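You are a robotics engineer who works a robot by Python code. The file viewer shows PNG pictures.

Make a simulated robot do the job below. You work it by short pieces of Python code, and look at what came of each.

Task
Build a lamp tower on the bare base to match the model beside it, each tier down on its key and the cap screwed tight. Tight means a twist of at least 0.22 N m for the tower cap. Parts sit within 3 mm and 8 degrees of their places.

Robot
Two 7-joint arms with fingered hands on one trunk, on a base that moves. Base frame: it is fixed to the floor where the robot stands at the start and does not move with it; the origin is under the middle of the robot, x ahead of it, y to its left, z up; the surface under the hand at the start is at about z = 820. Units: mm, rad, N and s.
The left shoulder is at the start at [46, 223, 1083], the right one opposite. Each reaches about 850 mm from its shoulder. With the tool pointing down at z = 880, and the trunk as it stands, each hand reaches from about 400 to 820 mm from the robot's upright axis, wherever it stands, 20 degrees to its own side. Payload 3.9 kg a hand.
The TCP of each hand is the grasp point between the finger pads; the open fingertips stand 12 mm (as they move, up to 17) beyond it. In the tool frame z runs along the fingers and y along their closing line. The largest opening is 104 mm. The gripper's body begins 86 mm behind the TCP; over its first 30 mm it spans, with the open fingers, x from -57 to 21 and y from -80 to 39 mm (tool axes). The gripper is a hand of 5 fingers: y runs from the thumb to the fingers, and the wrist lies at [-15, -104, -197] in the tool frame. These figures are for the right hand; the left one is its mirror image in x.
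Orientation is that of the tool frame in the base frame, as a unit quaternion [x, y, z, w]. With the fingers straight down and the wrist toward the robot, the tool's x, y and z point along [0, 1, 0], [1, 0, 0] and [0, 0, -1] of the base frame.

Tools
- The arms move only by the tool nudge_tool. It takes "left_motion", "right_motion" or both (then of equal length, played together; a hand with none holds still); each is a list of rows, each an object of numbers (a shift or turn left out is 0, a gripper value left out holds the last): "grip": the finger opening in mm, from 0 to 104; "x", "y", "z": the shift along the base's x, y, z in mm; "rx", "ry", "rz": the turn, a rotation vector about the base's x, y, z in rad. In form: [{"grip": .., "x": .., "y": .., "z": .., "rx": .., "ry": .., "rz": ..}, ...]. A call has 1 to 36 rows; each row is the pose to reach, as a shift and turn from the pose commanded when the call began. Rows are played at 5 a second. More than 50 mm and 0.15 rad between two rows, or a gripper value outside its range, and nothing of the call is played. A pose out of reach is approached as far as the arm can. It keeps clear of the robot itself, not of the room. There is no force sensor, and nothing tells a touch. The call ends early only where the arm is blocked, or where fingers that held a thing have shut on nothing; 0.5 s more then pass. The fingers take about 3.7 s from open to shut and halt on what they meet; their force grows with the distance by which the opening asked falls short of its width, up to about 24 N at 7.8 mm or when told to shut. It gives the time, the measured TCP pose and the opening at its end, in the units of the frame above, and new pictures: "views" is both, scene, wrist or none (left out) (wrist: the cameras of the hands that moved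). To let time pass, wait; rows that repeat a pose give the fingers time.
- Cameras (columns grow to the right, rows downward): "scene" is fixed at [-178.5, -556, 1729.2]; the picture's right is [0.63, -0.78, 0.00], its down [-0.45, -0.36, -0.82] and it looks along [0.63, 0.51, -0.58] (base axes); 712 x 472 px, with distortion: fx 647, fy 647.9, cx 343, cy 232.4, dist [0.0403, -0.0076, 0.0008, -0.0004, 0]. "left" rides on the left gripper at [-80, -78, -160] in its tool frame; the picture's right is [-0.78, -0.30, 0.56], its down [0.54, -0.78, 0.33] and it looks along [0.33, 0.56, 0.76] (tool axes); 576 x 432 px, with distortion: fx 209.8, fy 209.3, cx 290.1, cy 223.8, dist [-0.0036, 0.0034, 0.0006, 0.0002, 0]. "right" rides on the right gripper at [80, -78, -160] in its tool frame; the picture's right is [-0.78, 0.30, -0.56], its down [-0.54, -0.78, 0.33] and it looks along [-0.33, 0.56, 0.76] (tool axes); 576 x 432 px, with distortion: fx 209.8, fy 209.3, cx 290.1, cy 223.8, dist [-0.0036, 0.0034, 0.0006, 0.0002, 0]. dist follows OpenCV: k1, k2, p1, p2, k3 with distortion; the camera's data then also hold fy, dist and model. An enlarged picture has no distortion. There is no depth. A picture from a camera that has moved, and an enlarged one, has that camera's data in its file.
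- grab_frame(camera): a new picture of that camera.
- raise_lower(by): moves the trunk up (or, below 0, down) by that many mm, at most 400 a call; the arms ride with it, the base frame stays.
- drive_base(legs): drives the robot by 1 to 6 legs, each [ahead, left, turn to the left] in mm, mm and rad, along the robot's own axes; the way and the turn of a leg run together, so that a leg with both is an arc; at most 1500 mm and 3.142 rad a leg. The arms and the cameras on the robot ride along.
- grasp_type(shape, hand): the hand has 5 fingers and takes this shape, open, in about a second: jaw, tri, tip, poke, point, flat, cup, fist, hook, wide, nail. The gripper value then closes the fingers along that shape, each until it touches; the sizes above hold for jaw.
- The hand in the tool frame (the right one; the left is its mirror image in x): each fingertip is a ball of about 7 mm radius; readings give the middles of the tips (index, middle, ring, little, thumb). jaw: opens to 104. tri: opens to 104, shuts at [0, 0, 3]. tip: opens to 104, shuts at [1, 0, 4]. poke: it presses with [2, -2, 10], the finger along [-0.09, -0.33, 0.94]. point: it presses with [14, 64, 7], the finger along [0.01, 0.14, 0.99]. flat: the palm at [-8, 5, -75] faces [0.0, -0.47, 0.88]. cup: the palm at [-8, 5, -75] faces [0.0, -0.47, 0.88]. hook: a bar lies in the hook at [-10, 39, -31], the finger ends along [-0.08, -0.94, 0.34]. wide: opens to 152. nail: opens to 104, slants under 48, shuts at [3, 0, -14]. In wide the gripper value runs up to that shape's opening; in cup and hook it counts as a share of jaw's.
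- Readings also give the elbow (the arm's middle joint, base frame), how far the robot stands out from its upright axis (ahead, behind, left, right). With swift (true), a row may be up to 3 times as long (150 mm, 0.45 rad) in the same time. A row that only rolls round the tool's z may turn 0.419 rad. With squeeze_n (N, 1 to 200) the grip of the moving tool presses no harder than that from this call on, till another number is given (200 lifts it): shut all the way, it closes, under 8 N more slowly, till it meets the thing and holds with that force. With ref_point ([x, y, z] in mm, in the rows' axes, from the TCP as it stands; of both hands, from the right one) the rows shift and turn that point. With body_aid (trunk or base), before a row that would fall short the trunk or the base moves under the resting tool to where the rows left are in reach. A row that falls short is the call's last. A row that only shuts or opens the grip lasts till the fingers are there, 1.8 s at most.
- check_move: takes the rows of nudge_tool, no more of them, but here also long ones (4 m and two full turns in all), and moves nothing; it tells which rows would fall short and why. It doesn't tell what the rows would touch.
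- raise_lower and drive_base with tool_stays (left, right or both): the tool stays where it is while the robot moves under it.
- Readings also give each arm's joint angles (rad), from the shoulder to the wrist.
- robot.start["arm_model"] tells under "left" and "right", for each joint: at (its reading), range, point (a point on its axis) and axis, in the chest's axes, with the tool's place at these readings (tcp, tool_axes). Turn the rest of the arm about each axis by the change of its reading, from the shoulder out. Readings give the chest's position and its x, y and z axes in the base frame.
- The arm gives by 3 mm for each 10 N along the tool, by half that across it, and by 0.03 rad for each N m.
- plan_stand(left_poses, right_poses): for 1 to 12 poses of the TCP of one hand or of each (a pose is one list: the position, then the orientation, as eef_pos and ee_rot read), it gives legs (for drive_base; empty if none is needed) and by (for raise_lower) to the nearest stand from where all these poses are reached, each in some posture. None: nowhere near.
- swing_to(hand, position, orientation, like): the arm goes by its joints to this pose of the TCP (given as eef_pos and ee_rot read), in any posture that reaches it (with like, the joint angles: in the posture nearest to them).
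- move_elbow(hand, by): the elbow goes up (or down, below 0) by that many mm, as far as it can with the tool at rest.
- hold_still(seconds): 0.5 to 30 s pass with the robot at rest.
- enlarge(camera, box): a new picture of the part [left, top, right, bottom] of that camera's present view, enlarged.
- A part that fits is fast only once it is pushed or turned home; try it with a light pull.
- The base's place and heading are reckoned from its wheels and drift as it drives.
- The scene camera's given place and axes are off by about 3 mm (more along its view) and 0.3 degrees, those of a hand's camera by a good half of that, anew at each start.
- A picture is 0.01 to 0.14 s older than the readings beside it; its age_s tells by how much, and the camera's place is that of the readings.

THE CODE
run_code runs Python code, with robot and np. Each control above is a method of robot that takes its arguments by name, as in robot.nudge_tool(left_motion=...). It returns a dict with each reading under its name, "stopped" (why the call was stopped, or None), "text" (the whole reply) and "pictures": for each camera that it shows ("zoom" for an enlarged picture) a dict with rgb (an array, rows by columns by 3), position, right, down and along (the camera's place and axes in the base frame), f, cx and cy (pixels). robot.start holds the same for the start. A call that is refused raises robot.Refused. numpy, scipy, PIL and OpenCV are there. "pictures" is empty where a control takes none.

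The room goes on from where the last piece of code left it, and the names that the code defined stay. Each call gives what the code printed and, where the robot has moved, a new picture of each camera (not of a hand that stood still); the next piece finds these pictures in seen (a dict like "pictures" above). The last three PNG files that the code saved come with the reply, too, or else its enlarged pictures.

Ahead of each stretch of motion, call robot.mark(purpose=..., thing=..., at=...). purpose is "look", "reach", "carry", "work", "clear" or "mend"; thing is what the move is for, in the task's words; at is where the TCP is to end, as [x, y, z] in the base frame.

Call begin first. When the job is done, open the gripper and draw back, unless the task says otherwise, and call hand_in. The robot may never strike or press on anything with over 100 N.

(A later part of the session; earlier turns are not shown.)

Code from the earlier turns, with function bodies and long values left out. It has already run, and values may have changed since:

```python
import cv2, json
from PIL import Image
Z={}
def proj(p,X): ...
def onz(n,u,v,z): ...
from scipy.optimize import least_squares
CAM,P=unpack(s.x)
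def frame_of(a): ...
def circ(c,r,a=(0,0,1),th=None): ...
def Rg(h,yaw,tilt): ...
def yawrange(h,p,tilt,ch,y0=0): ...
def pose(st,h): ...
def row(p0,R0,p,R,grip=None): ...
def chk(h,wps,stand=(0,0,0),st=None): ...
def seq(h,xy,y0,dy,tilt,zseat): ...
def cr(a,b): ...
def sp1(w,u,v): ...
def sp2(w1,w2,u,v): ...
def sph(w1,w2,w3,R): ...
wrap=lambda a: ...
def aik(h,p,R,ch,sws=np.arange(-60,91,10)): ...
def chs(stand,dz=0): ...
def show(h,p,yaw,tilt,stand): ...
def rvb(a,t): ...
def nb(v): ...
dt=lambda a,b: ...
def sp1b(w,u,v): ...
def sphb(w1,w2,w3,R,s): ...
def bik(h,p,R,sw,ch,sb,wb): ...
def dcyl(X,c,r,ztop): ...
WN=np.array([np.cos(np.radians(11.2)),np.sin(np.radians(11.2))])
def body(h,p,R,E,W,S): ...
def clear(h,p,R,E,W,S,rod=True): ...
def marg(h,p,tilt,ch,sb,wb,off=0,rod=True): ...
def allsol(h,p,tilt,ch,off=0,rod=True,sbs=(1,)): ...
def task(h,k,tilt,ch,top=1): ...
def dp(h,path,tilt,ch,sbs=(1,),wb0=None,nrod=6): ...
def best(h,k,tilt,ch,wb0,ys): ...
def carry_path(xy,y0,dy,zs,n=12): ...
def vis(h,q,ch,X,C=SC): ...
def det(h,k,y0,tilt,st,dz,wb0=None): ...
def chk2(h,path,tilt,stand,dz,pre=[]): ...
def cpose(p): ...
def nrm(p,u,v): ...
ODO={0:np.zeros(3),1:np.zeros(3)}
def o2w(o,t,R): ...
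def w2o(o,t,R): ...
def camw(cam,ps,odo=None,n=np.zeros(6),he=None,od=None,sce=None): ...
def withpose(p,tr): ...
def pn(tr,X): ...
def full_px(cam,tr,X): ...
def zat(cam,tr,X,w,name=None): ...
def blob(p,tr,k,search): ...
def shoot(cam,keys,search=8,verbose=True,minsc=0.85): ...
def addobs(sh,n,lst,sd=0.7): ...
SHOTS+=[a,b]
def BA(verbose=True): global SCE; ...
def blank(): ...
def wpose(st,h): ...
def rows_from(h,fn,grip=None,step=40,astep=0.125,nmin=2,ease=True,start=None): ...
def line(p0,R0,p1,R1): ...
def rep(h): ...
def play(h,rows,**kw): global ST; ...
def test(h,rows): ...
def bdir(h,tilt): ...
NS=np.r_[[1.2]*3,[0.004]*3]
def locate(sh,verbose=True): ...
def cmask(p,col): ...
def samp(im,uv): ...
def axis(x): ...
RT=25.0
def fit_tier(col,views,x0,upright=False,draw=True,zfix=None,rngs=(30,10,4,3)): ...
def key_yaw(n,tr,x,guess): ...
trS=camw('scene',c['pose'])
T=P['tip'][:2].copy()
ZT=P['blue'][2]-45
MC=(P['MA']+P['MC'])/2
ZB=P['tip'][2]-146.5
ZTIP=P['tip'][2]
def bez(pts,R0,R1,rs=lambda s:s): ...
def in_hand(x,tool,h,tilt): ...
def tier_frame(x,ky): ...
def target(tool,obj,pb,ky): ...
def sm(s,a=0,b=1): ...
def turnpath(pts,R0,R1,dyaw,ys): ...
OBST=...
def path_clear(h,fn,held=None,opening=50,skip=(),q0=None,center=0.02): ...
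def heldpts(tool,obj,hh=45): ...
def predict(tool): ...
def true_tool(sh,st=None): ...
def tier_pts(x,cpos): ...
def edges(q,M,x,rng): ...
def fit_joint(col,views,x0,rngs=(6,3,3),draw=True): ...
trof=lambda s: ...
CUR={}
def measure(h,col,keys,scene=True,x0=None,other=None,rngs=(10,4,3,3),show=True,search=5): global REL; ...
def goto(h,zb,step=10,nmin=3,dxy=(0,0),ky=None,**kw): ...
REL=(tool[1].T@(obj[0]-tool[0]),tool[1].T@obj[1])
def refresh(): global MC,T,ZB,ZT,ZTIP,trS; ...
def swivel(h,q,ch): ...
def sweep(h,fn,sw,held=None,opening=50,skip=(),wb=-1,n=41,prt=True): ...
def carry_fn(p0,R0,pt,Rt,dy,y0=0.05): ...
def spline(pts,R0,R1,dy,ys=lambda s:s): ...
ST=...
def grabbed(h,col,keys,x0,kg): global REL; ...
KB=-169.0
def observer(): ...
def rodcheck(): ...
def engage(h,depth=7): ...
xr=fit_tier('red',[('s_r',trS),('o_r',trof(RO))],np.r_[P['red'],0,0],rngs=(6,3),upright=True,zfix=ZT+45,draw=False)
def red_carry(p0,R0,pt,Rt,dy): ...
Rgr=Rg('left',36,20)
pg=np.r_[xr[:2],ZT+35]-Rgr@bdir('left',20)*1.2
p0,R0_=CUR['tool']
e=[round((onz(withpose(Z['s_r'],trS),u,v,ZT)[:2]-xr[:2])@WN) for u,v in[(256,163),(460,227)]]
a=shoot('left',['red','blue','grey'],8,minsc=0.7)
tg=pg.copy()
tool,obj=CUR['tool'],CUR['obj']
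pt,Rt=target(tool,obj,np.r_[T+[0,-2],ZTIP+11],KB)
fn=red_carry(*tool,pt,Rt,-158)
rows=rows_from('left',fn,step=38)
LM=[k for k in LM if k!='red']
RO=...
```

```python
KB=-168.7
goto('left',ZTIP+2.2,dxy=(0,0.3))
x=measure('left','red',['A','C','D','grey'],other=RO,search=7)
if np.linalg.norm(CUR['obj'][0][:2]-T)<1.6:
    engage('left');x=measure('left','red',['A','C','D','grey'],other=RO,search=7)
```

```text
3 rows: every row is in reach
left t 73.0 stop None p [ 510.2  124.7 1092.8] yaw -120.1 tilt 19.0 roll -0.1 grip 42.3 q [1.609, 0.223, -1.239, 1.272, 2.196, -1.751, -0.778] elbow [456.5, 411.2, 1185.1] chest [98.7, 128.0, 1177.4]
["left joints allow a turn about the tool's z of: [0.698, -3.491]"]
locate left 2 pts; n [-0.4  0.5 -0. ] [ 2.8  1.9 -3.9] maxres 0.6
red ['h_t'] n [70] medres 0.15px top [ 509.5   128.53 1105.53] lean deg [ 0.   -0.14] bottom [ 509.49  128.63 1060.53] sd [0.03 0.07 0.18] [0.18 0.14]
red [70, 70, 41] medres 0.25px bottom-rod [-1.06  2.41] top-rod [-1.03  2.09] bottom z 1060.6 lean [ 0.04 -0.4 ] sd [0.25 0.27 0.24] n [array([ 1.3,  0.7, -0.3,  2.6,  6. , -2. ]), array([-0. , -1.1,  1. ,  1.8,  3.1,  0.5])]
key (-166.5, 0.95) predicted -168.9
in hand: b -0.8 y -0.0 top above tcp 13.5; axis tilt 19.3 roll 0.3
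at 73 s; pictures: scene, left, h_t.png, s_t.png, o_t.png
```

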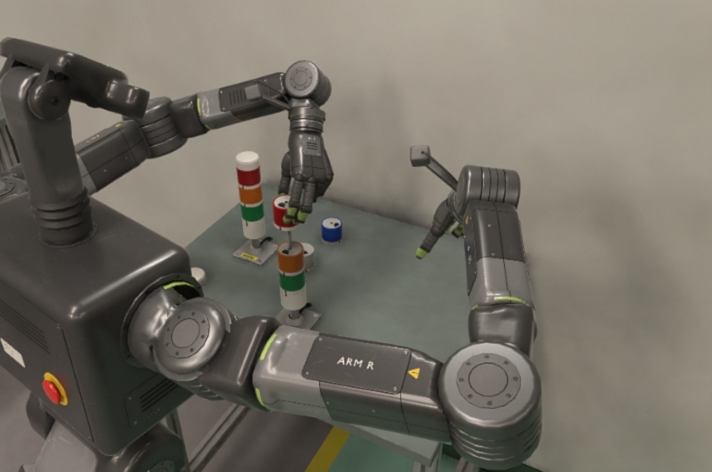

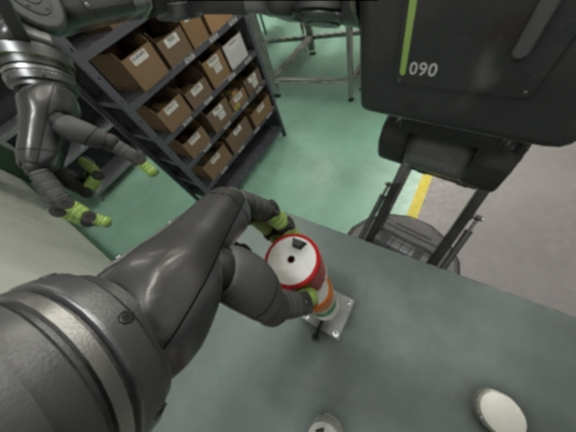

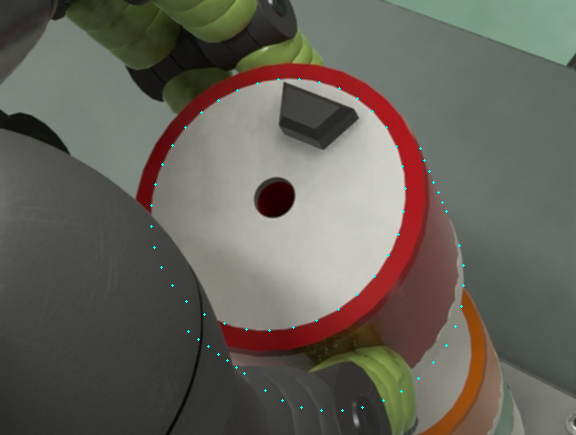

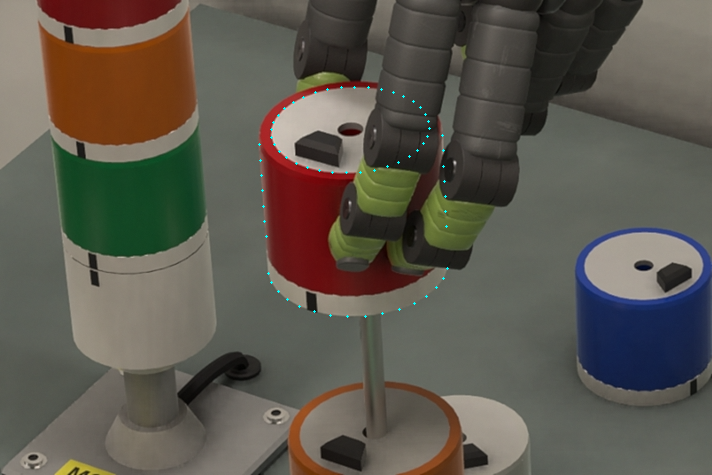

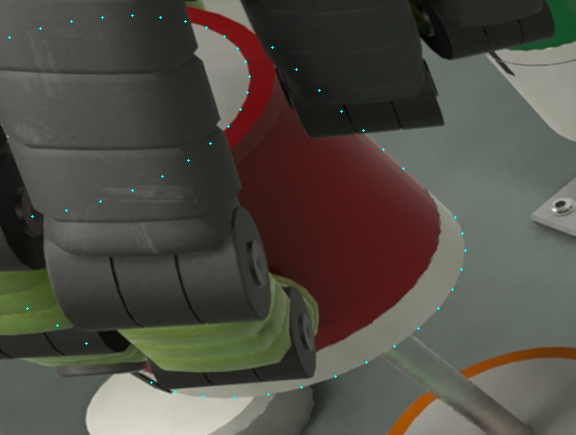

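```python
goto('left',ZTIP+1.3,nmin=2)
x=measure('left','red',['A','C','D','grey'],other=RO,search=7)
if np.linalg.norm(CUR['obj'][0][:2]-T)<1.6:
    engage('left');x=measure('left','red',['A','C','D','grey'],other=RO,search=7)
```

```text
2 rows: every row is in reach
left t 73.9 stop None p [ 511.1  122.9 1091.4] yaw -122.2 tilt 18.9 roll -0.0 grip 42.1 q [1.614, 0.201, -1.255, 1.241, 2.203, -1.77, -0.822] elbow [457.6, 403.5, 1185.5] chest [97.8, 128.0, 1178.5]
["left joints allow a turn about the tool's z of: [0.524, -3.491]"]
locate left 3 pts; n [-0.5  0.6 -0.6] [ 3.9  2.7 -1.2] maxres 0.4
red ['h_t'] n [70] medres 0.16px top [ 511.99  125.19 1104.98] lean deg [ 0.56 -0.19] bottom [ 511.55  125.34 1059.98] sd [0.04 0.08 0.19] [0.18 0.15]
red [68, 67, 46] medres 0.23px bottom-rod [ 0.34 -0.06] top-rod [ 0.75 -0.3 ] bottom z 1060.5 lean [ 0.53 -0.31] sd [0.24 0.26 0.23] n [array([ 0.2,  2.2, -0.7,  0.4,  4.4, -1.1]), array([ 0.3, -0.7,  2.2,  0.2,  3.5,  0.9])]
key (-169.6, 0.94) predicted -168.7
in hand: b -1.1 y 0.0 top above tcp 13.3; axis tilt 18.6 roll 0.2
4 rows: every row is in reach
left t 75.1 stop None p [ 510.8  122.3 1083.6] yaw -121.2 tilt 18.5 roll 0.3 grip 41.5 q [1.595, 0.218, -1.253, 1.271, 2.189, -1.742, -0.815] elbow [456.6, 411.8, 1179.3] chest [97.9, 128.3, 1178.4]
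["left joints allow a turn about the tool's z of: [0.698, -3.491]"]
locate left 3 pts; n [-0.2  0.  -1.4] [ 1.4  0.8 -0.2] maxres 0.7
red ['h_t'] n [70] medres 0.15px top [ 511.52  125.6  1096.6 ] lean deg [-0.14  0.51] bottom [ 511.63  125.2  1051.61] sd [0.03 0.06 0.13] [0.13 0.1 ]
red [69, 63, 45] medres 0.20px bottom-rod [-0.06 -0.5 ] top-rod [-0.24 -0.17] bottom z 1052.4 lean [-0.22  0.42] sd [0.24 0.26 0.23] n [array([-0.2,  1.2, -0.9, -0.9,  0.9, -0.5]), array([-0.4, -1. ,  1.3,  1.3,  2.3,  0.5])]
key (-169.7, 0.94) predicted -168.6
in hand: b -1.1 y 0.1 top above tcp 13.1; axis tilt 19.0 roll 0.2
at 75 s; pictures: scene, left, h_t.png, s_t.png, o_t.png
```

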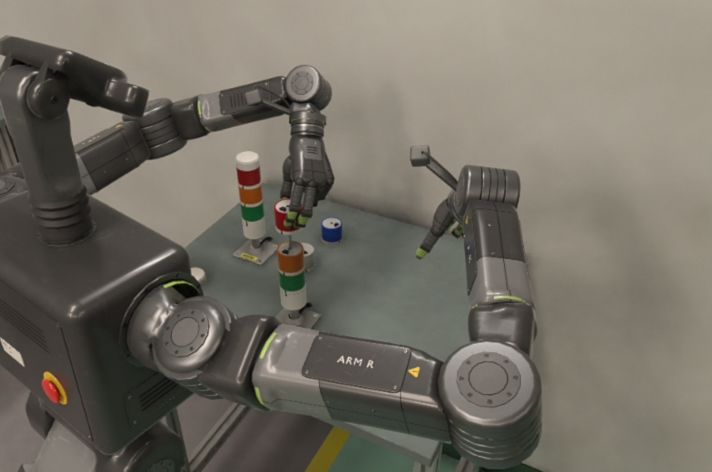

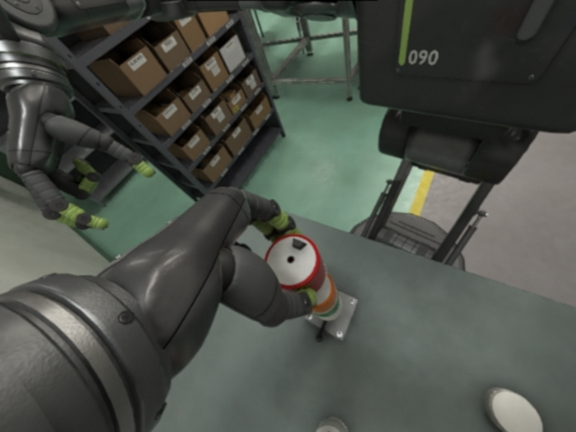

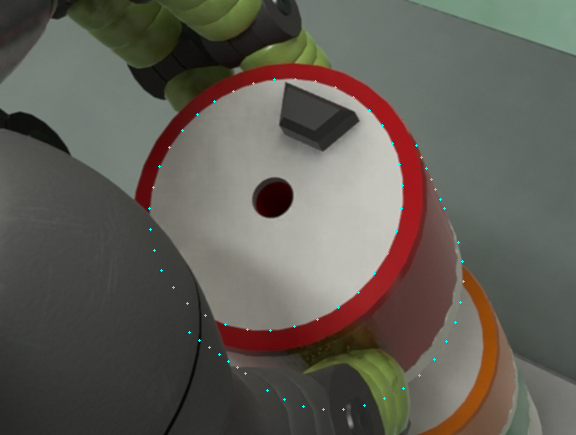

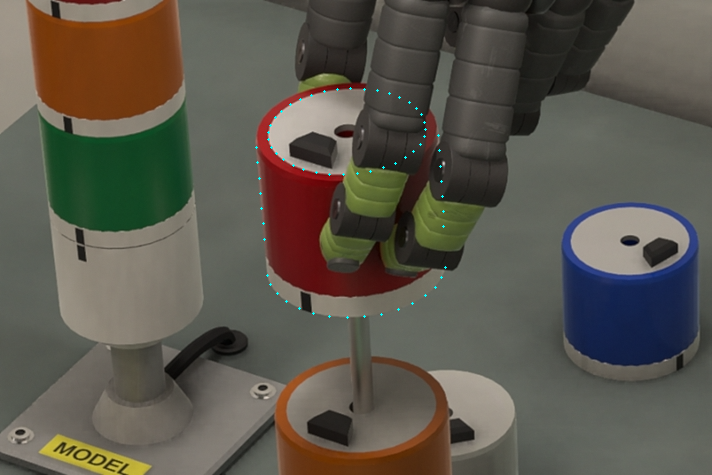

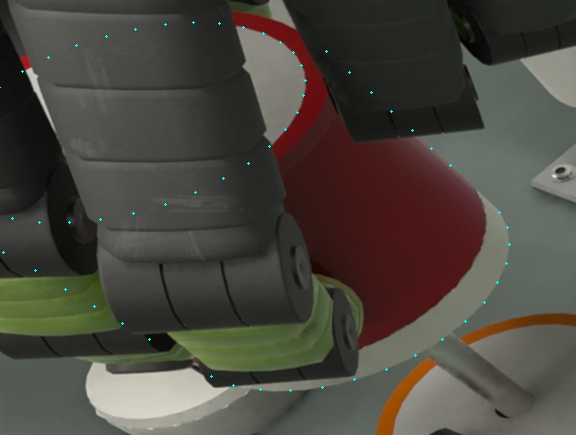

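```python
goto('left',ZB+90-1.2,step=11)
x=measure('left','red',['A','C','D','grey'],other=RO,search=7,show=False);print(ZB+90)
zat('right',trof(RO),P['cap']-[0,0,8],70,'o_c');zat('scene',trS,np.r_[MC[:2],ZB+150],70,'s_mc')
zat('scene',trS,np.r_[T,ZB+80],150,'s_t');
```

```text
7 rows: every row is in reach
left t 76.7 stop None p [ 510.6  124.5 1033.5] yaw -120.3 tilt 18.6 roll -0.1 grip 41.3 q [1.524, 0.244, -1.306, 1.314, 2.136, -1.669, -0.845] elbow [455.5, 420.1, 1157.8] chest [98.1, 128.4, 1178.2]
["left joints allow a turn about the tool's z of: [0.873, -3.665]"]
locate left 2 pts; n [ 0.   0.1 -0.4] [ 0.8 -0.5 -1.7] maxres 0.3
red ['h_t'] n [64] medres 0.15px top [ 511.31  125.54 1046.86] lean deg [0.02 0.04] bottom [ 511.3   125.51 1001.86] sd [0.03 0.06 0.15] [0.13 0.06]
red [59, 60, 32] medres 0.22px bottom-rod [-0.33 -0.09] top-rod [-0.41 -0.05] bottom z 1002.7 lean [-0.09  0.05] sd [0.23 0.25 0.24] n [array([-0. ,  1.8, -0. , -3. , -0.5, -1.2]), array([-0.3, -1. ,  1.5,  1.2,  2.7,  0.6])]
key (-169.8, 0.94) predicted -168.8
in hand: b -1.8 y 0.0 top above tcp 13.1; axis tilt 18.8 roll 0.1
1002.3320370037969
at 77 s; pictures: scene, left, o_c.png, s_mc.png, s_t.png
```

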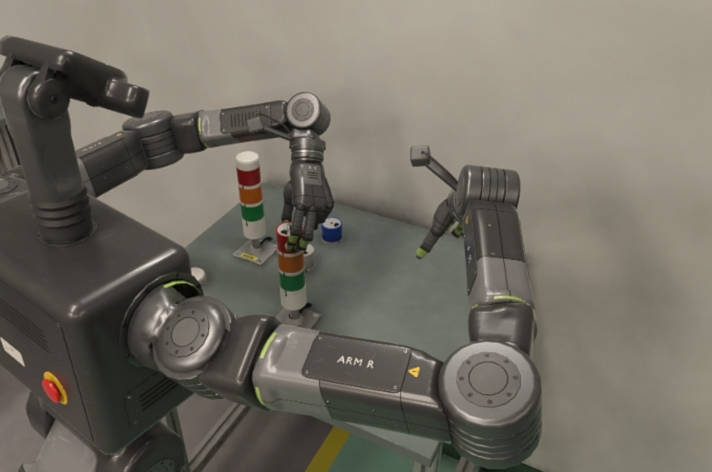

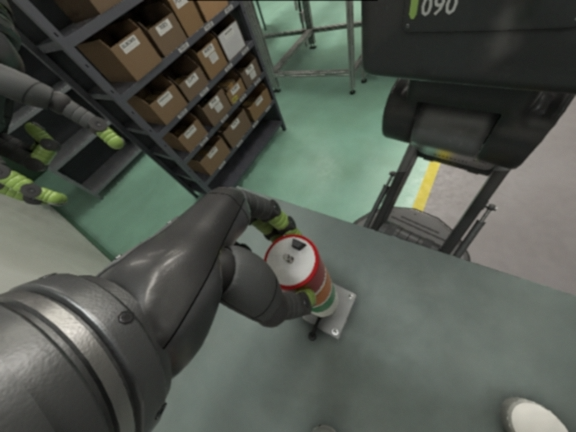

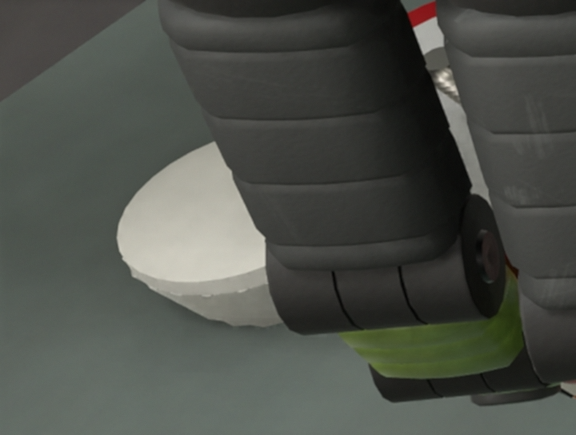

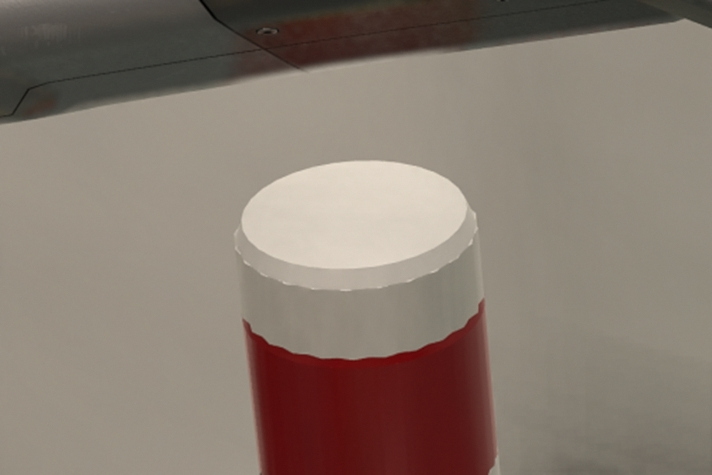

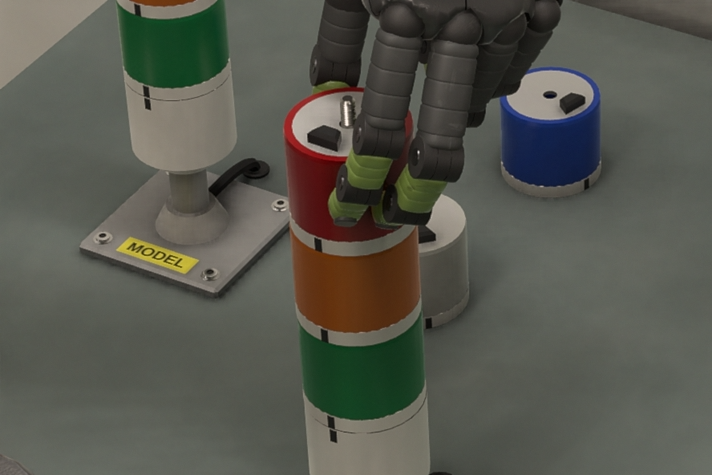

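```python
RCT=23.0;HC=20.0
def cap_pts(x,cpos,rct=None):
    c=x[:3];a=axis(x);r=rct or RCT; A=circ(c,r,a); v=cpos-c; v=v-a*(a@v); d=np.linalg.norm(v); v/=d; w=cr(a,v)
    th=np.linspace(-1,1,40)*np.arccos(min(1,RT/d))*0.85; e=np.outer(np.cos(th),v)+np.outer(np.sin(th),w); Q=c-HC*a+24.7*e
    return np.vstack([A,Q]),np.vstack([circ(c,r-0.5,a),Q+0.5*a-0.02*e]),np.vstack([np.roll(A,-1,0)-np.roll(A,1,0),np.cross(a,e)])
def cap_edges(q,x,rng):
    X,Xi,Tn=cap_pts(x,q['position']); u=proj(q,X); t=nb(proj(q,X+0.1*Tn)-u); n=np.c_[-t[:,1],t[:,0]]; n*=np.sign(dt(n,proj(q,Xi)-u))[:,None]
    im=cv2.GaussianBlur(np.asarray(q['rgb']).astype(np.float32),(0,0),0.8); ss=np.arange(-rng-3,rng+3.1,0.5); pr=samp(im,u[:,None]+ss[None,:,None]*n[:,None]); out=[]
    for i in range(len(u)):
        g=pr[i,:,2]; dg=g[2:]-g[:-2]; js=[j for j in range(5,len(dg)-5) if dg[j]>=dg[j-1] and dg[j]>dg[j+1] and dg[j]>3]
        js=[j for j in js if pr[i,j+6].min()>85 and pr[i,j+6].min()/pr[i,j+6].max()>0.75 and pr[i,j-4].max()>0]
        if not js: continue
        j=js[-1] if i<72 else max(js,key=lambda j:dg[j]); off=0.5*(dg[j-1]-dg[j+1])/(dg[j-1]-2*dg[j]+dg[j+1])
        out.append((i,u[i]+n[i]*(ss[j+1]+0.5*off),n[i]))
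    return out
def fit_cap(views,x0,rngs=(14,6,3,3),draw=True,freer=False,fixxy=None,up=0.1):
    shs=[]
    for n,s in views:
        if s is not None and not any(s is k for k in shs): shs.append(s)
    z=np.concatenate([x0,[RCT]]+[s['n'] for s in shs])
    def cams(z):
        trs=[camw(s['cam'],s['pose'],s['odo'],z[6+6*i:12+6*i]) for i,s in enumerate(shs)]
        return trs,[withpose(Z[n],trS if s is None else trs[[s is k for k in shs].index(True)]) for n,s in views]
    for rng in rngs:
        E=[cap_edges(q,z[:5],rng) for q in cams(z)[1]]
        def f(z):
            trs,qs=cams(z); r=[z[3:5]/up,[(z[5]-RCT)/(3 if freer else 0.01)]]
            if fixxy is not None: r.append((z[:2]-fixxy)/0.05)
            for q,e in zip(qs,E):
                if e: ii=np.array([k[0] for k in e]); r.append(dt(proj(q,cap_pts(z[:5],q['position'],z[5])[0][ii])-np.array([k[1] for k in e]),np.array([k[2] for k in e]))/np.where(ii<72,0.7,1.8))
            for i,s in enumerate(shs): r+=[(pn(trs[i],P[k])-o)/(sd*2) for k,o,sd in s['obs']]+[z[6+6*i:12+6*i]/NS]
            return np.concatenate(r)
        s=least_squares(f,z,loss='cauchy',f_scale=max(1.5,rng/2),x_scale=np.concatenate([[1,1,1,.02,.02,1]]+[NS]*len(shs))); z=s.x
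    x=z[:5]; sd=np.sqrt(np.diag(np.linalg.pinv(s.jac.T@s.jac)))
    for i,k in enumerate(shs): k['n']=z[6+6*i:12+6*i]
    print('cap',[len(e) for e in E],'medres %.2f'%(np.median(np.abs(s.fun))*.7),'top',x[:3].round(2),'-rod',(x[:2]-T).round(2),'r %.2f'%z[5],'lean',np.degrees(x[3:5]).round(2),'sd',sd[:3].round(2))
    if draw:
        for (n,_),q in zip(views,cams(z)[1]):
            im=np.asarray(q['rgb']).astype('uint8').copy()
            for u in proj(q,cap_pts(x,q['position'],z[5])[0][::2]): cv2.circle(im,tuple(int(round(v)) for v in u),1,(0,120,255),-1)
            Image.fromarray(im).save(n+'.png')
    return x
xm=fit_cap([('s_mc',None)],np.r_[MC[:2],ZB+155,0,0],freer=True,fixxy=MC[:2],up=1e-4)
xc=fit_cap([('s_cap',None),('l_cap',SHOTS[1])],np.r_[P['cap'],0,0],freer=True,up=1e-4,draw=False);print(ZT+20,ZB+155)
OBST['base']=(T,26,ZB+140)
for y0,y1 in[(70,-140),(50,-150),(30,-160)]:
    print(y0,y1)
    fn=lambda s:(np.r_[T,1064],Rg('left',y0+(y1-y0)*s,0))
    for sw in(-10,15,35): sweep('left',fn,sw,skip=('rod','base'))
```

```text
cap [112] medres 0.14 top [ 629.96  354.62 1067.9 ] -rod [118.19 227.95] r 23.05 lean [0. 0.] sd [0.04 0.04 0.04]
cap [97, 112] medres 0.16 top [469.98 384.81 836.89] -rod [-41.79 258.13] r 23.05 lean [-0. -0.] sd [0.17 0.25 0.24]
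836.9755434899691 1067.3320370037968
70 -140
  sw -10 mg -0.43@0.00 jump 0.1 {} [ 1.62 -0.03 -1.32  1.63  1.34 -2.43  2.73] [ 1.63  0.31 -1.33  1.43  2.18 -1.62 -1.24]
  sw 15 mg -0.10@0.00 jump 0.2 {} [ 1.92 -0.   -1.63  1.63  1.65 -2.11  2.76] [ 1.92  0.31 -1.76  1.43  2.52 -1.41 -1.44]
  sw 35 mg 0.04@0.98 jump 0.2 {} [ 2.16 -0.04 -1.87  1.63  1.86 -1.85  2.71] [ 2.13  0.24 -2.09  1.43  2.82 -1.3  -1.66]
50 -150
  sw -10 mg -0.35@0.00 jump 0.1 {} [ 1.61  0.03 -1.31  1.79  1.19 -2.36  2.39] [ 1.63  0.25 -1.34  1.36  2.2  -1.73 -1.39]
  sw 15 mg -0.01@0.00 jump 0.2 {} [ 1.93  0.07 -1.61  1.79  1.51 -2.01  2.49] [ 1.9   0.26 -1.76  1.36  2.52 -1.53 -1.59]
  sw 35 mg 0.04@0.93 jump 0.2 {} [ 2.19  0.02 -1.86  1.79  1.71 -1.73  2.47] [ 2.11  0.18 -2.08  1.36  2.81 -1.42 -1.79]
30 -160
  sw -10 mg -0.22@0.00 jump 0.1 {} [ 1.6   0.12 -1.29  1.93  1.09 -2.22  2.07] [ 1.64  0.19 -1.34  1.3   2.2  -1.84 -1.53]
  sw 15 mg 0.13@0.00 jump 0.1 {} [ 1.95  0.16 -1.61  1.93  1.38 -1.87  2.21] [ 1.89  0.2  -1.75  1.3   2.51 -1.64 -1.73]
  sw 35 mg 0.04@0.88 jump 0.2 {} [ 2.22  0.11 -1.86  1.93  1.57 -1.58  2.23] [ 2.09  0.13 -2.06  1.3   2.78 -1.54 -1.92]
at 77 s; pictures: s_mc.png
```

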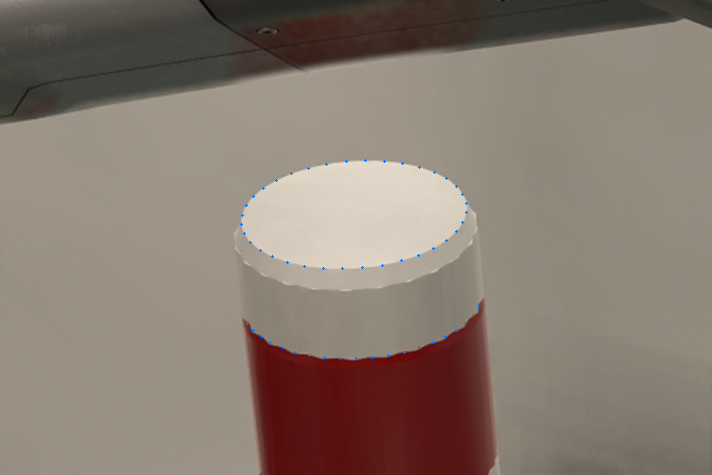

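```python
TILT=0;RCT=23.05
p0,R0_=CUR['tool']
for y in(-60,-80):
    Rgr=Rg('left',y,0);pg=np.r_[xc[:2],ZT+15];pe=pg+[0,0,28]
    fn=turnpath([p0,p0+[0,0,90],p0+[-20,60,110],pg+[-10,-40,260],pg+[0,0,130],pe],R0_,Rgr,y+120,lambda s:sm(s,0.08,0.8))
    fn2=turnpath([pg,pg+[0,0,110],pg+[5,-70,230],np.r_[T+[-5,60],1115],np.r_[T,1082]],Rgr,Rg('left',25,0),25-y,lambda s:sm(s,0.15,1))
    for sw in(-12,8): sweep('left',fn,sw,opening=72);sweep('left',fn2,sw,[np.array(v) for v in[(25,0,15),(-25,0,15),(0,25,15),(0,-25,15)]],skip=('cap',))
    rows=[{'grip':72}]+rows_from('left',fn,grip=72,step=40);po,Ro=w2o(ODO[1],p0,R0_);print(len(rows))
    test('left',rows+[row(po,Ro,*w2o(ODO[1],*fn2(s))) for s in np.linspace(0,1,9)]+[row(po,Ro,*w2o(ODO[1],np.r_[T,1064],Rg('left',yy,0))) for yy in np.linspace(25,-160,6)])
blank()
```

```text
sw -12 mg 0.28@0.78 jump 0.1 {'model': (62, 15, 1.0), 'rod': (15, 22, 0.0), 'base': (-6, 22, 0.0), 'cap': (14, 19, 1.0)} [ 1.54  0.26 -1.34  1.31  2.17 -1.66 -0.87] [ 0.28  1.19 -0.47  2.12  1.43 -1.   -0.46]
  sw -12 mg -0.22@0.98 jump 0.1 {'model': (57, 15, 0.4), 'rod': (16, 24, 0.93), 'base': (15, 23, 1.0)} [ 0.24  1.16 -0.49  2.08  1.39 -0.96 -0.5 ] [ 1.61  0.13 -1.23  1.95  1.07 -2.23  1.96]
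  sw 8 mg 0.28@0.78 jump 0.1 {'model': (62, 15, 1.0), 'rod': (15, 22, 0.0), 'base': (-6, 22, 0.0), 'cap': (14, 19, 1.0)} [ 1.75  0.27 -1.68  1.31  2.44 -1.49 -1.02] [ 1.17  1.37 -1.52  2.12  1.56 -0.69 -0.43]
  sw 8 mg 0.06@1.00 jump 0.1 {'model': (57, 15, 0.4), 'rod': (16, 24, 0.93), 'base': (15, 23, 1.0)} [ 1.    1.34 -1.41  2.08  1.51 -0.66 -0.45] [ 1.88  0.18 -1.49  1.95  1.32 -1.95  2.08]
17
32 rows: every row is in reach
  sw -12 mg 0.31@0.12 jump 0.1 {'rod': (15, 22, 0.0), 'base': (-6, 22, 0.0), 'cap': (14, 19, 1.0)} [ 1.54  0.26 -1.34  1.31  2.17 -1.66 -0.87] [ 0.5   1.17 -0.65  1.99  1.67 -1.14 -0.89]
  sw -12 mg -0.22@0.98 jump 0.1 {'model': (67, 15, 0.45), 'rod': (16, 24, 0.93), 'base': (15, 23, 1.0)} [ 0.45  1.13 -0.66  1.95  1.63 -1.11 -0.93] [ 1.61  0.13 -1.23  1.95  1.07 -2.23  1.96]
  sw 8 mg 0.36@0.23 jump 0.1 {'rod': (15, 22, 0.0), 'base': (-6, 22, 0.0), 'cap': (14, 19, 1.0)} [ 1.75  0.27 -1.68  1.31  2.44 -1.49 -1.02] [ 1.29  1.3  -1.6   1.99  1.89 -0.84 -0.96]
  sw 8 mg 0.06@1.00 jump 0.2 {'model': (67, 15, 0.45), 'rod': (16, 24, 0.93), 'base': (15, 23, 1.0)} [ 1.14  1.27 -1.52  1.95  1.85 -0.81 -0.99] [ 1.88  0.18 -1.49  1.95  1.32 -1.95  2.08]
15
30 rows: every row is in reach
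at 77 s; pictures: scene, blank.png
```

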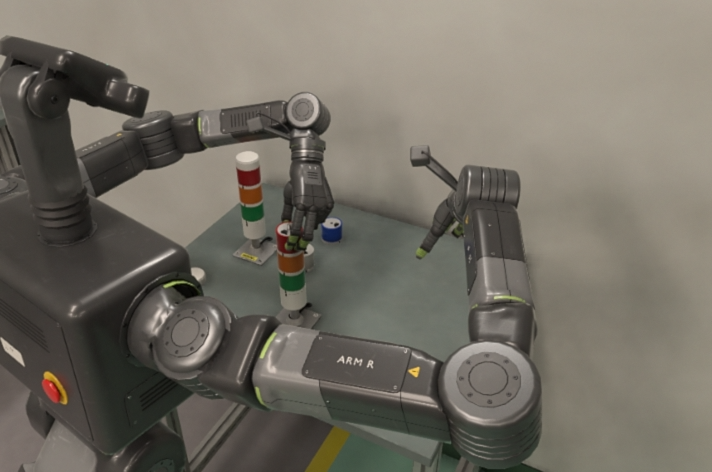

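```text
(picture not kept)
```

```python
robot.mark(purpose='clear',thing='red tier',at=(p0+[0,0,60]).tolist())
play('left',rows[:1])
robot.mark(purpose='reach',thing='tower cap',at=pg.tolist())
play('left',rows[1:]);print(ST['left_fingertips'])
a=shoot('left',LM,8,minsc=0.75);trL=locate(a);RO=observer()
zat('left',trL,xc[:3]-[0,0,5],110,'h_t');zat('right',trof(RO),xc[:3]-[0,0,5],80,'o_t')
x=fit_cap([('h_t',a),('o_t',RO)],xc,rngs=(25,12,6,3,3));tool=true_tool(a);print(tool[0],pg);in_hand(x,tool,'left',0)
```

```text
left t 78.4 stop None p [ 511.1  125.  1031.1] yaw -120.3 tilt 18.6 roll -0.1 grip 71.5 q [1.518, 0.244, -1.306, 1.314, 2.135, -1.667, -0.848] elbow [455.4, 419.2, 1154.6] chest [97.8, 128.1, 1178.1]
["left joints allow a turn about the tool's z of: [0.873, -3.665]"]
left t 82.3 stop None p [471.  378.5 857.1] yaw -80.0 tilt 0.1 roll -0.4 grip 71.5 q [1.063, 1.271, -1.346, 1.995, 1.799, -0.906, -0.895] elbow [233.4, 661.2, 1121.8] chest [96.5, 130.7, 1178.9]
["left joints allow a turn about the tool's z of: [2.793, -2.967]"]
[[-9.0, 43.2, 3.7], [7.9, 43.6, 4.6], [24.9, -6.8, -54.9], [35.8, -7.7, -62.2], [0.5, -44.6, 3.6]]
left A:0.76(2.7,-4.3) B:0.57(2.7,-3.2) C:0.64(3.4,-4.4) D:0.88(3.1,-4.2) MA:0.30(2.6,8.6) MB:0.46(5.5,-3.9) MC:0.21(-2.2,6.8) blue:0.48(-7.5,-10.4) grey:0.82(3.9,-3.9)
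locate left 3 pts; n [-1.7  2.1  0.1] [ 3.3  1.5 -0.4] maxres 0.4
locate right 8 pts; n [-0.8 -1.5  0.2] [2.1 3.  1.6] maxres 0.9
cap [103, 36] medres 0.21 top [469.68 384.37 837.28] -rod [-42.1  257.69] r 23.05 lean [ 0.14 -0.04] sd [0.2  0.37 0.38]
[468.929 382.463 856.852] [469.984 384.808 831.976]
in hand: b -1.1 y -1.7 top above tcp -19.6; axis tilt -0.0 roll -0.3
at 82 s; pictures: scene, left, h_t.png, o_t.png
```

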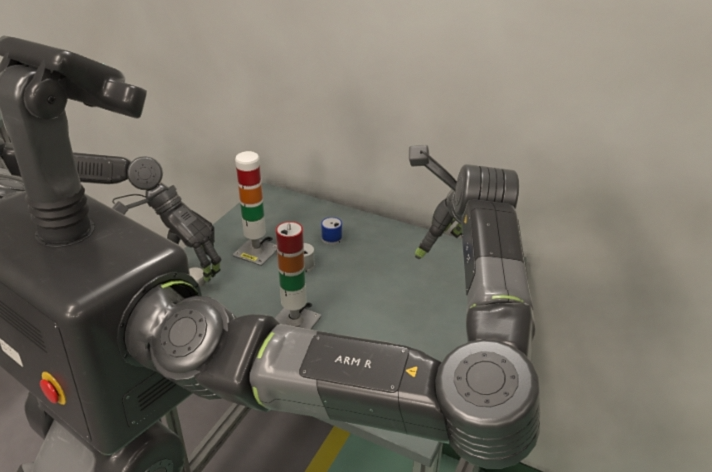

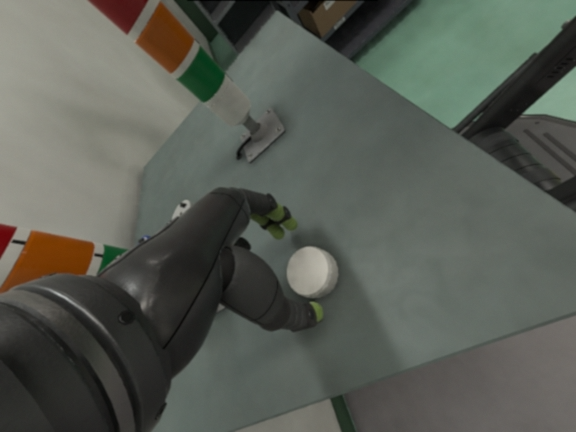

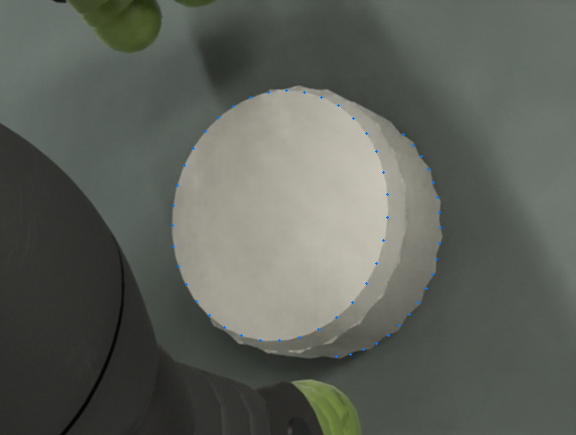

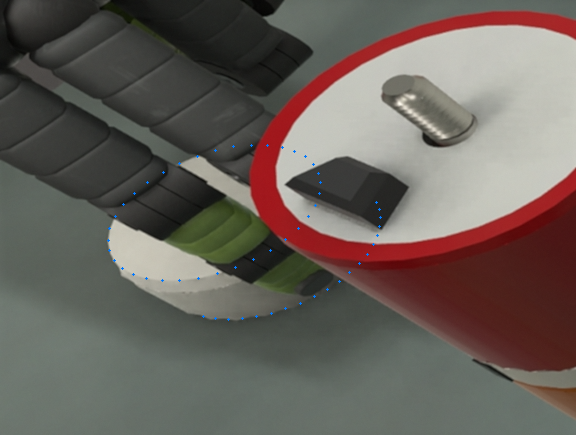

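```python
tg=np.r_[tool[0][:2]+0.8*(x[:2]-tool[0][:2]),ZT+14.7]
rows=rows_from('left',line(*tool,tg,Rgr),step=14,nmin=3);rows+=[dict(rows[-1],grip=30)]
if test('left',rows): play('left',rows);print(ST['left_fingertips'])
def cap_state(x,a):
    global REL
    tool=true_tool(a);F=np.array(frame_of(axis(x))).T;obj=(x[:3]-HC*axis(x),F);REL=(tool[1].T@(obj[0]-tool[0]),tool[1].T@F);CUR.update(a=a,x=x,tool=tool,obj=obj);in_hand(x,tool,'left',0)
a=shoot('left',['A','D','grey'],8,minsc=0.7,verbose=False);trL=locate(a)
zat('left',trL,xc[:3]-[0,0,5],110,'h_t');zat('right',trof(RO),xc[:3]-[0,0,5],80,'o_t')
x=fit_cap([('h_t',a),('o_t',RO)],x,rngs=(14,6,3,3));cap_state(x,a)
```

```text
5 rows: every row is in reach
left t 85.0 stop None p [470.  381.5 833. ] yaw -80.1 tilt -0.2 roll 0.0 grip 40.8 q [1.011, 1.257, -1.36, 1.96, 1.791, -0.853, -0.948] elbow [228.7, 663.1, 1112.9] chest [96.4, 130.7, 1178.9]
["left joints allow a turn about the tool's z of: [2.793, -2.967]"]
[[-9.2, 28.4, 3.5], [8.7, 27.1, 4.8], [24.9, -7.4, -61.4], [36.1, -7.7, -66.5], [-0.1, -30.8, 2.7]]
locate left 2 pts; n [-1.1  1.1 -0.3] [ 3.   2.  -0.2] maxres 0.3
cap [89, 34] medres 0.19 top [469.56 382.72 837.35] -rod [-42.22 256.04] r 23.05 lean [ 0.15 -0.17] sd [0.21 0.44 0.41]
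in hand: b -0.2 y 1.0 top above tcp 5.5; axis tilt -0.2 roll 0.3
at 85 s; pictures: scene, left, h_t.png, o_t.png
```

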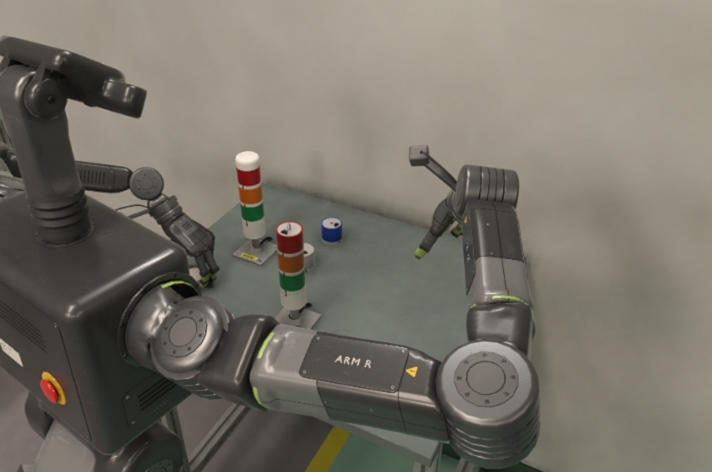

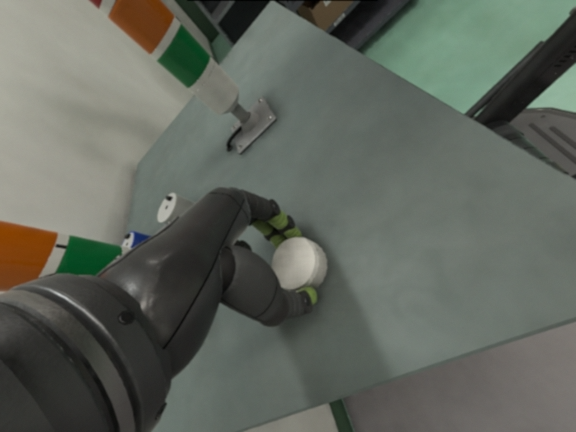

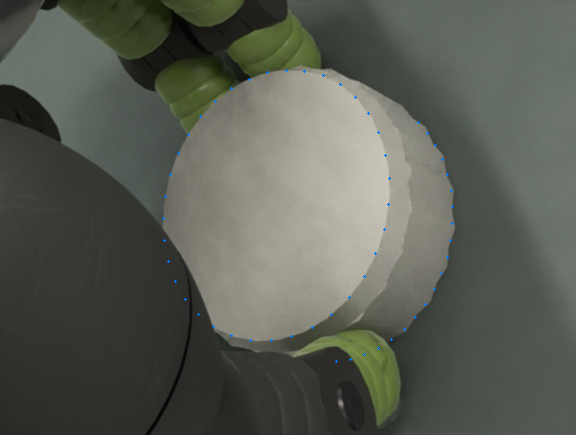

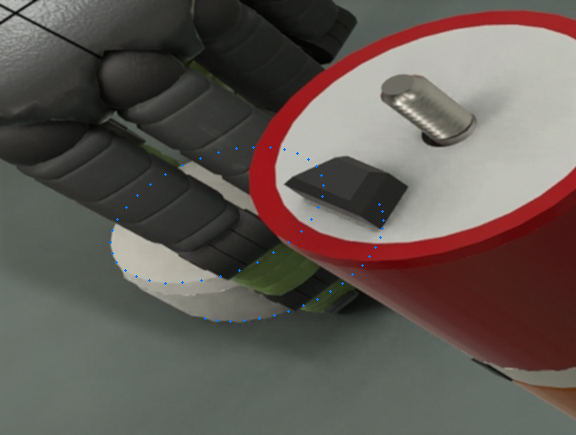

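```python
tool,obj=CUR['tool'],CUR['obj'];pt,Rt=target(tool,obj,np.r_[T,ZTIP+10],100);p0=tool[0]
fn=turnpath([p0,p0+[0,0,110],p0+[5,-70,240],np.r_[T+[-5,60],1125],pt],tool[1],Rt,100,lambda s:sm(s,0.15,1))
for sw in(-8,10): sweep('left',fn,sw,heldpts(tool,obj,20),skip=('cap',))
rows=rows_from('left',fn,step=38)
robot.mark(purpose='carry',thing='tower cap',at=[T[0],T[1],1064])
def mcap(rngs=(14,6,3,3),draw=True):
    global RO
    a=shoot('left',LM,7,minsc=0.75,verbose=False);tr=locate(a);RO=observer();xp=predict(true_tool(a))[0];xp[:3]-=25*axis(xp)
    zat('left',tr,xp[:3]-[0,0,5],110,'h_t');zat('right',trof(RO),xp[:3]-[0,0,15],96,'o_t');zat('scene',trS,np.r_[T,1058],72,'s_t')
    x=fit_cap([('h_t',a)],xp,rngs=rngs,draw=False)
    x=fit_cap([('h_t',a),('o_t',RO),('s_t',None)],x,rngs=rngs,draw=draw);cap_state(x,a);return x
if test('left',rows) and play('left',rows): x=mcap()
```

```text
sw -8 mg -0.13@0.98 jump 0.1 {'model': (69, 15, 0.43), 'rod': (13, 35, 1.0), 'base': (17, 23, 1.0)} [ 0.55  1.17 -0.8   1.95  1.67 -1.04 -0.93] [ 1.66  0.16 -1.28  1.97  1.11 -2.13  1.91]
  sw 10 mg 0.13@1.00 jump 0.2 {'model': (69, 15, 0.43), 'rod': (13, 35, 1.0), 'base': (17, 23, 1.0)} [ 1.25  1.26 -1.64  1.95  1.87 -0.78 -0.99] [ 1.91  0.2  -1.51  1.97  1.31 -1.88  2.01]
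19 rows: every row is in reach
left t 90.0 stop None p [ 512.7  124.  1083.4] yaw 20.1 tilt -0.5 roll 0.5 grip 41.3 q [2.025, 0.195, -1.614, 1.965, 1.391, -1.775, 2.044] elbow [430.7, 402.2, 1310.1] chest [97.2, 128.3, 1178.2]
["left joints allow a turn about the tool's z of: [4.538, -1.571]"]
locate left 4 pts; n [-0.8 -0.4 -0.7] [-0.2 -0.8 -1.1] maxres 2.2
locate right 8 pts; n [ 0.6 -0.1 -0.2] [1.8 2.3 0.9] maxres 1.2
cap [62] medres 0.23 top [ 512.83  123.01 1088.5 ] -rod [ 1.05 -3.67] r 23.05 lean [-0.26  0.71] sd [0.57 0.62 0.72]
cap [62, 96, 54] medres 0.26 top [ 512.5   122.84 1088.55] -rod [ 0.73 -3.83] r 23.04 lean [-0.5   0.28] sd [0.22 0.21 0.2 ]
in hand: b -0.2 y 0.6 top above tcp 5.6; axis tilt -0.7 roll 0.2
at 90 s; pictures: scene, left, h_t.png, o_t.png, s_t.png
```

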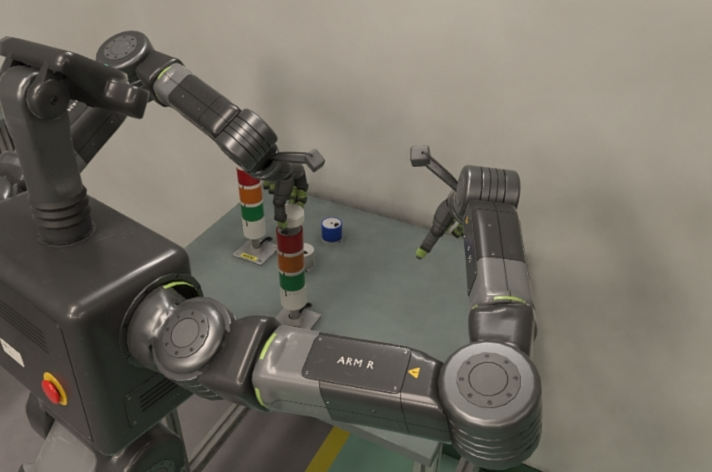

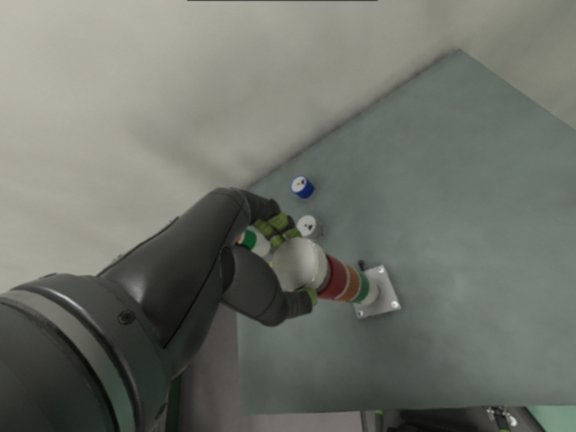

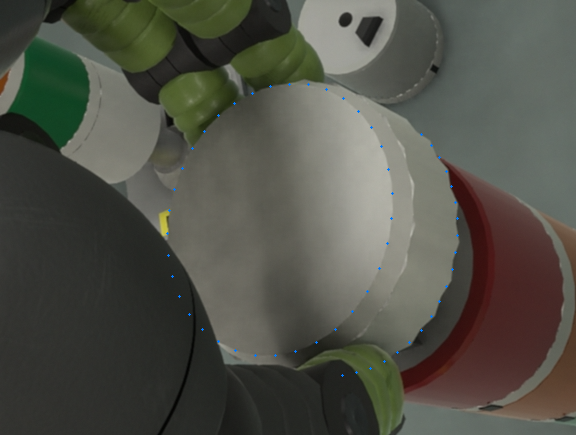

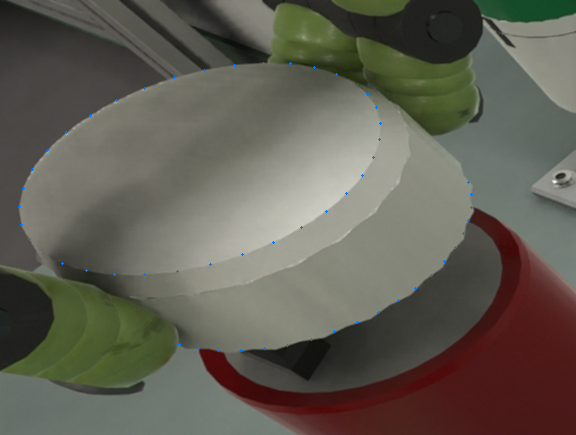

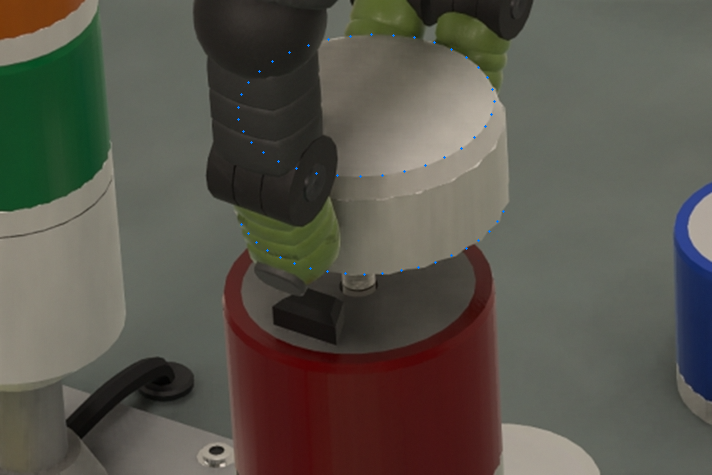

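```python
goto('left',ZTIP+1.5,ky=0);x=mcap()
if np.linalg.norm(CUR['obj'][0][:2]-T)<1.6:
    KB_=KB;KB=0;engage('left',6.5);KB=KB_;x=mcap()
```

```text
3 rows: every row is in reach
left t 90.8 stop None p [ 511.8  128.  1075.6] yaw 20.2 tilt -0.9 roll -0.1 grip 41.3 q [2.066, 0.201, -1.674, 1.974, 1.424, -1.714, 2.054] elbow [427.6, 402.5, 1319.5] chest [97.0, 128.3, 1178.5]
["left joints allow a turn about the tool's z of: [4.538, -1.571]"]
locate left 4 pts; n [-0.6 -1.5 -0.4] [-3.3 -4.9 -2.9] maxres 2.0
locate right 8 pts; n [ 0.4 -0.  -0.1] [2.1 2.2 0.7] maxres 0.9
cap [64] medres 0.29 top [ 511.87  125.82 1082.56] -rod [ 0.1  -0.86] r 23.05 lean [0.44 0.6 ] sd [0.62 1.07 0.78]
cap [64, 92, 54] medres 0.23 top [ 511.21  126.62 1081.97] -rod [-0.57 -0.06] r 23.04 lean [0.08 0.37] sd [0.22 0.21 0.2 ]
in hand: b -0.1 y 0.5 top above tcp 5.9; axis tilt -0.7 roll 0.3
4 rows: every row is in reach
left t 92.0 stop None p [ 512.3  127.3 1067. ] yaw 20.2 tilt -1.0 roll 0.0 grip 40.9 q [2.049, 0.197, -1.688, 1.981, 1.405, -1.705, 2.066] elbow [429.3, 402.6, 1316.8] chest [97.0, 128.1, 1178.4]
["left joints allow a turn about the tool's z of: [4.538, -1.571]"]
locate left 4 pts; n [-0.9 -1.2  0.8] [ 0.1 -3.  -0.6] maxres 1.5
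locate right 8 pts; n [ 0.6  0.1 -0.2] [1.9 2.4 1. ] maxres 1.3
cap [55] medres 0.27 top [ 511.31  125.98 1073.85] -rod [-0.46 -0.69] r 23.05 lean [0.61 0.13] sd [0.62 0.76 0.85]
cap [54, 83, 55] medres 0.24 top [ 511.93  126.57 1073.14] -rod [ 0.15 -0.11] r 23.04 lean [0.06 0.09] sd [0.23 0.22 0.22]
in hand: b 0.3 y -0.2 top above tcp 6.8; axis tilt -0.9 roll 0.0
at 92 s; pictures: scene, left, h_t.png, o_t.png, s_t.png
```

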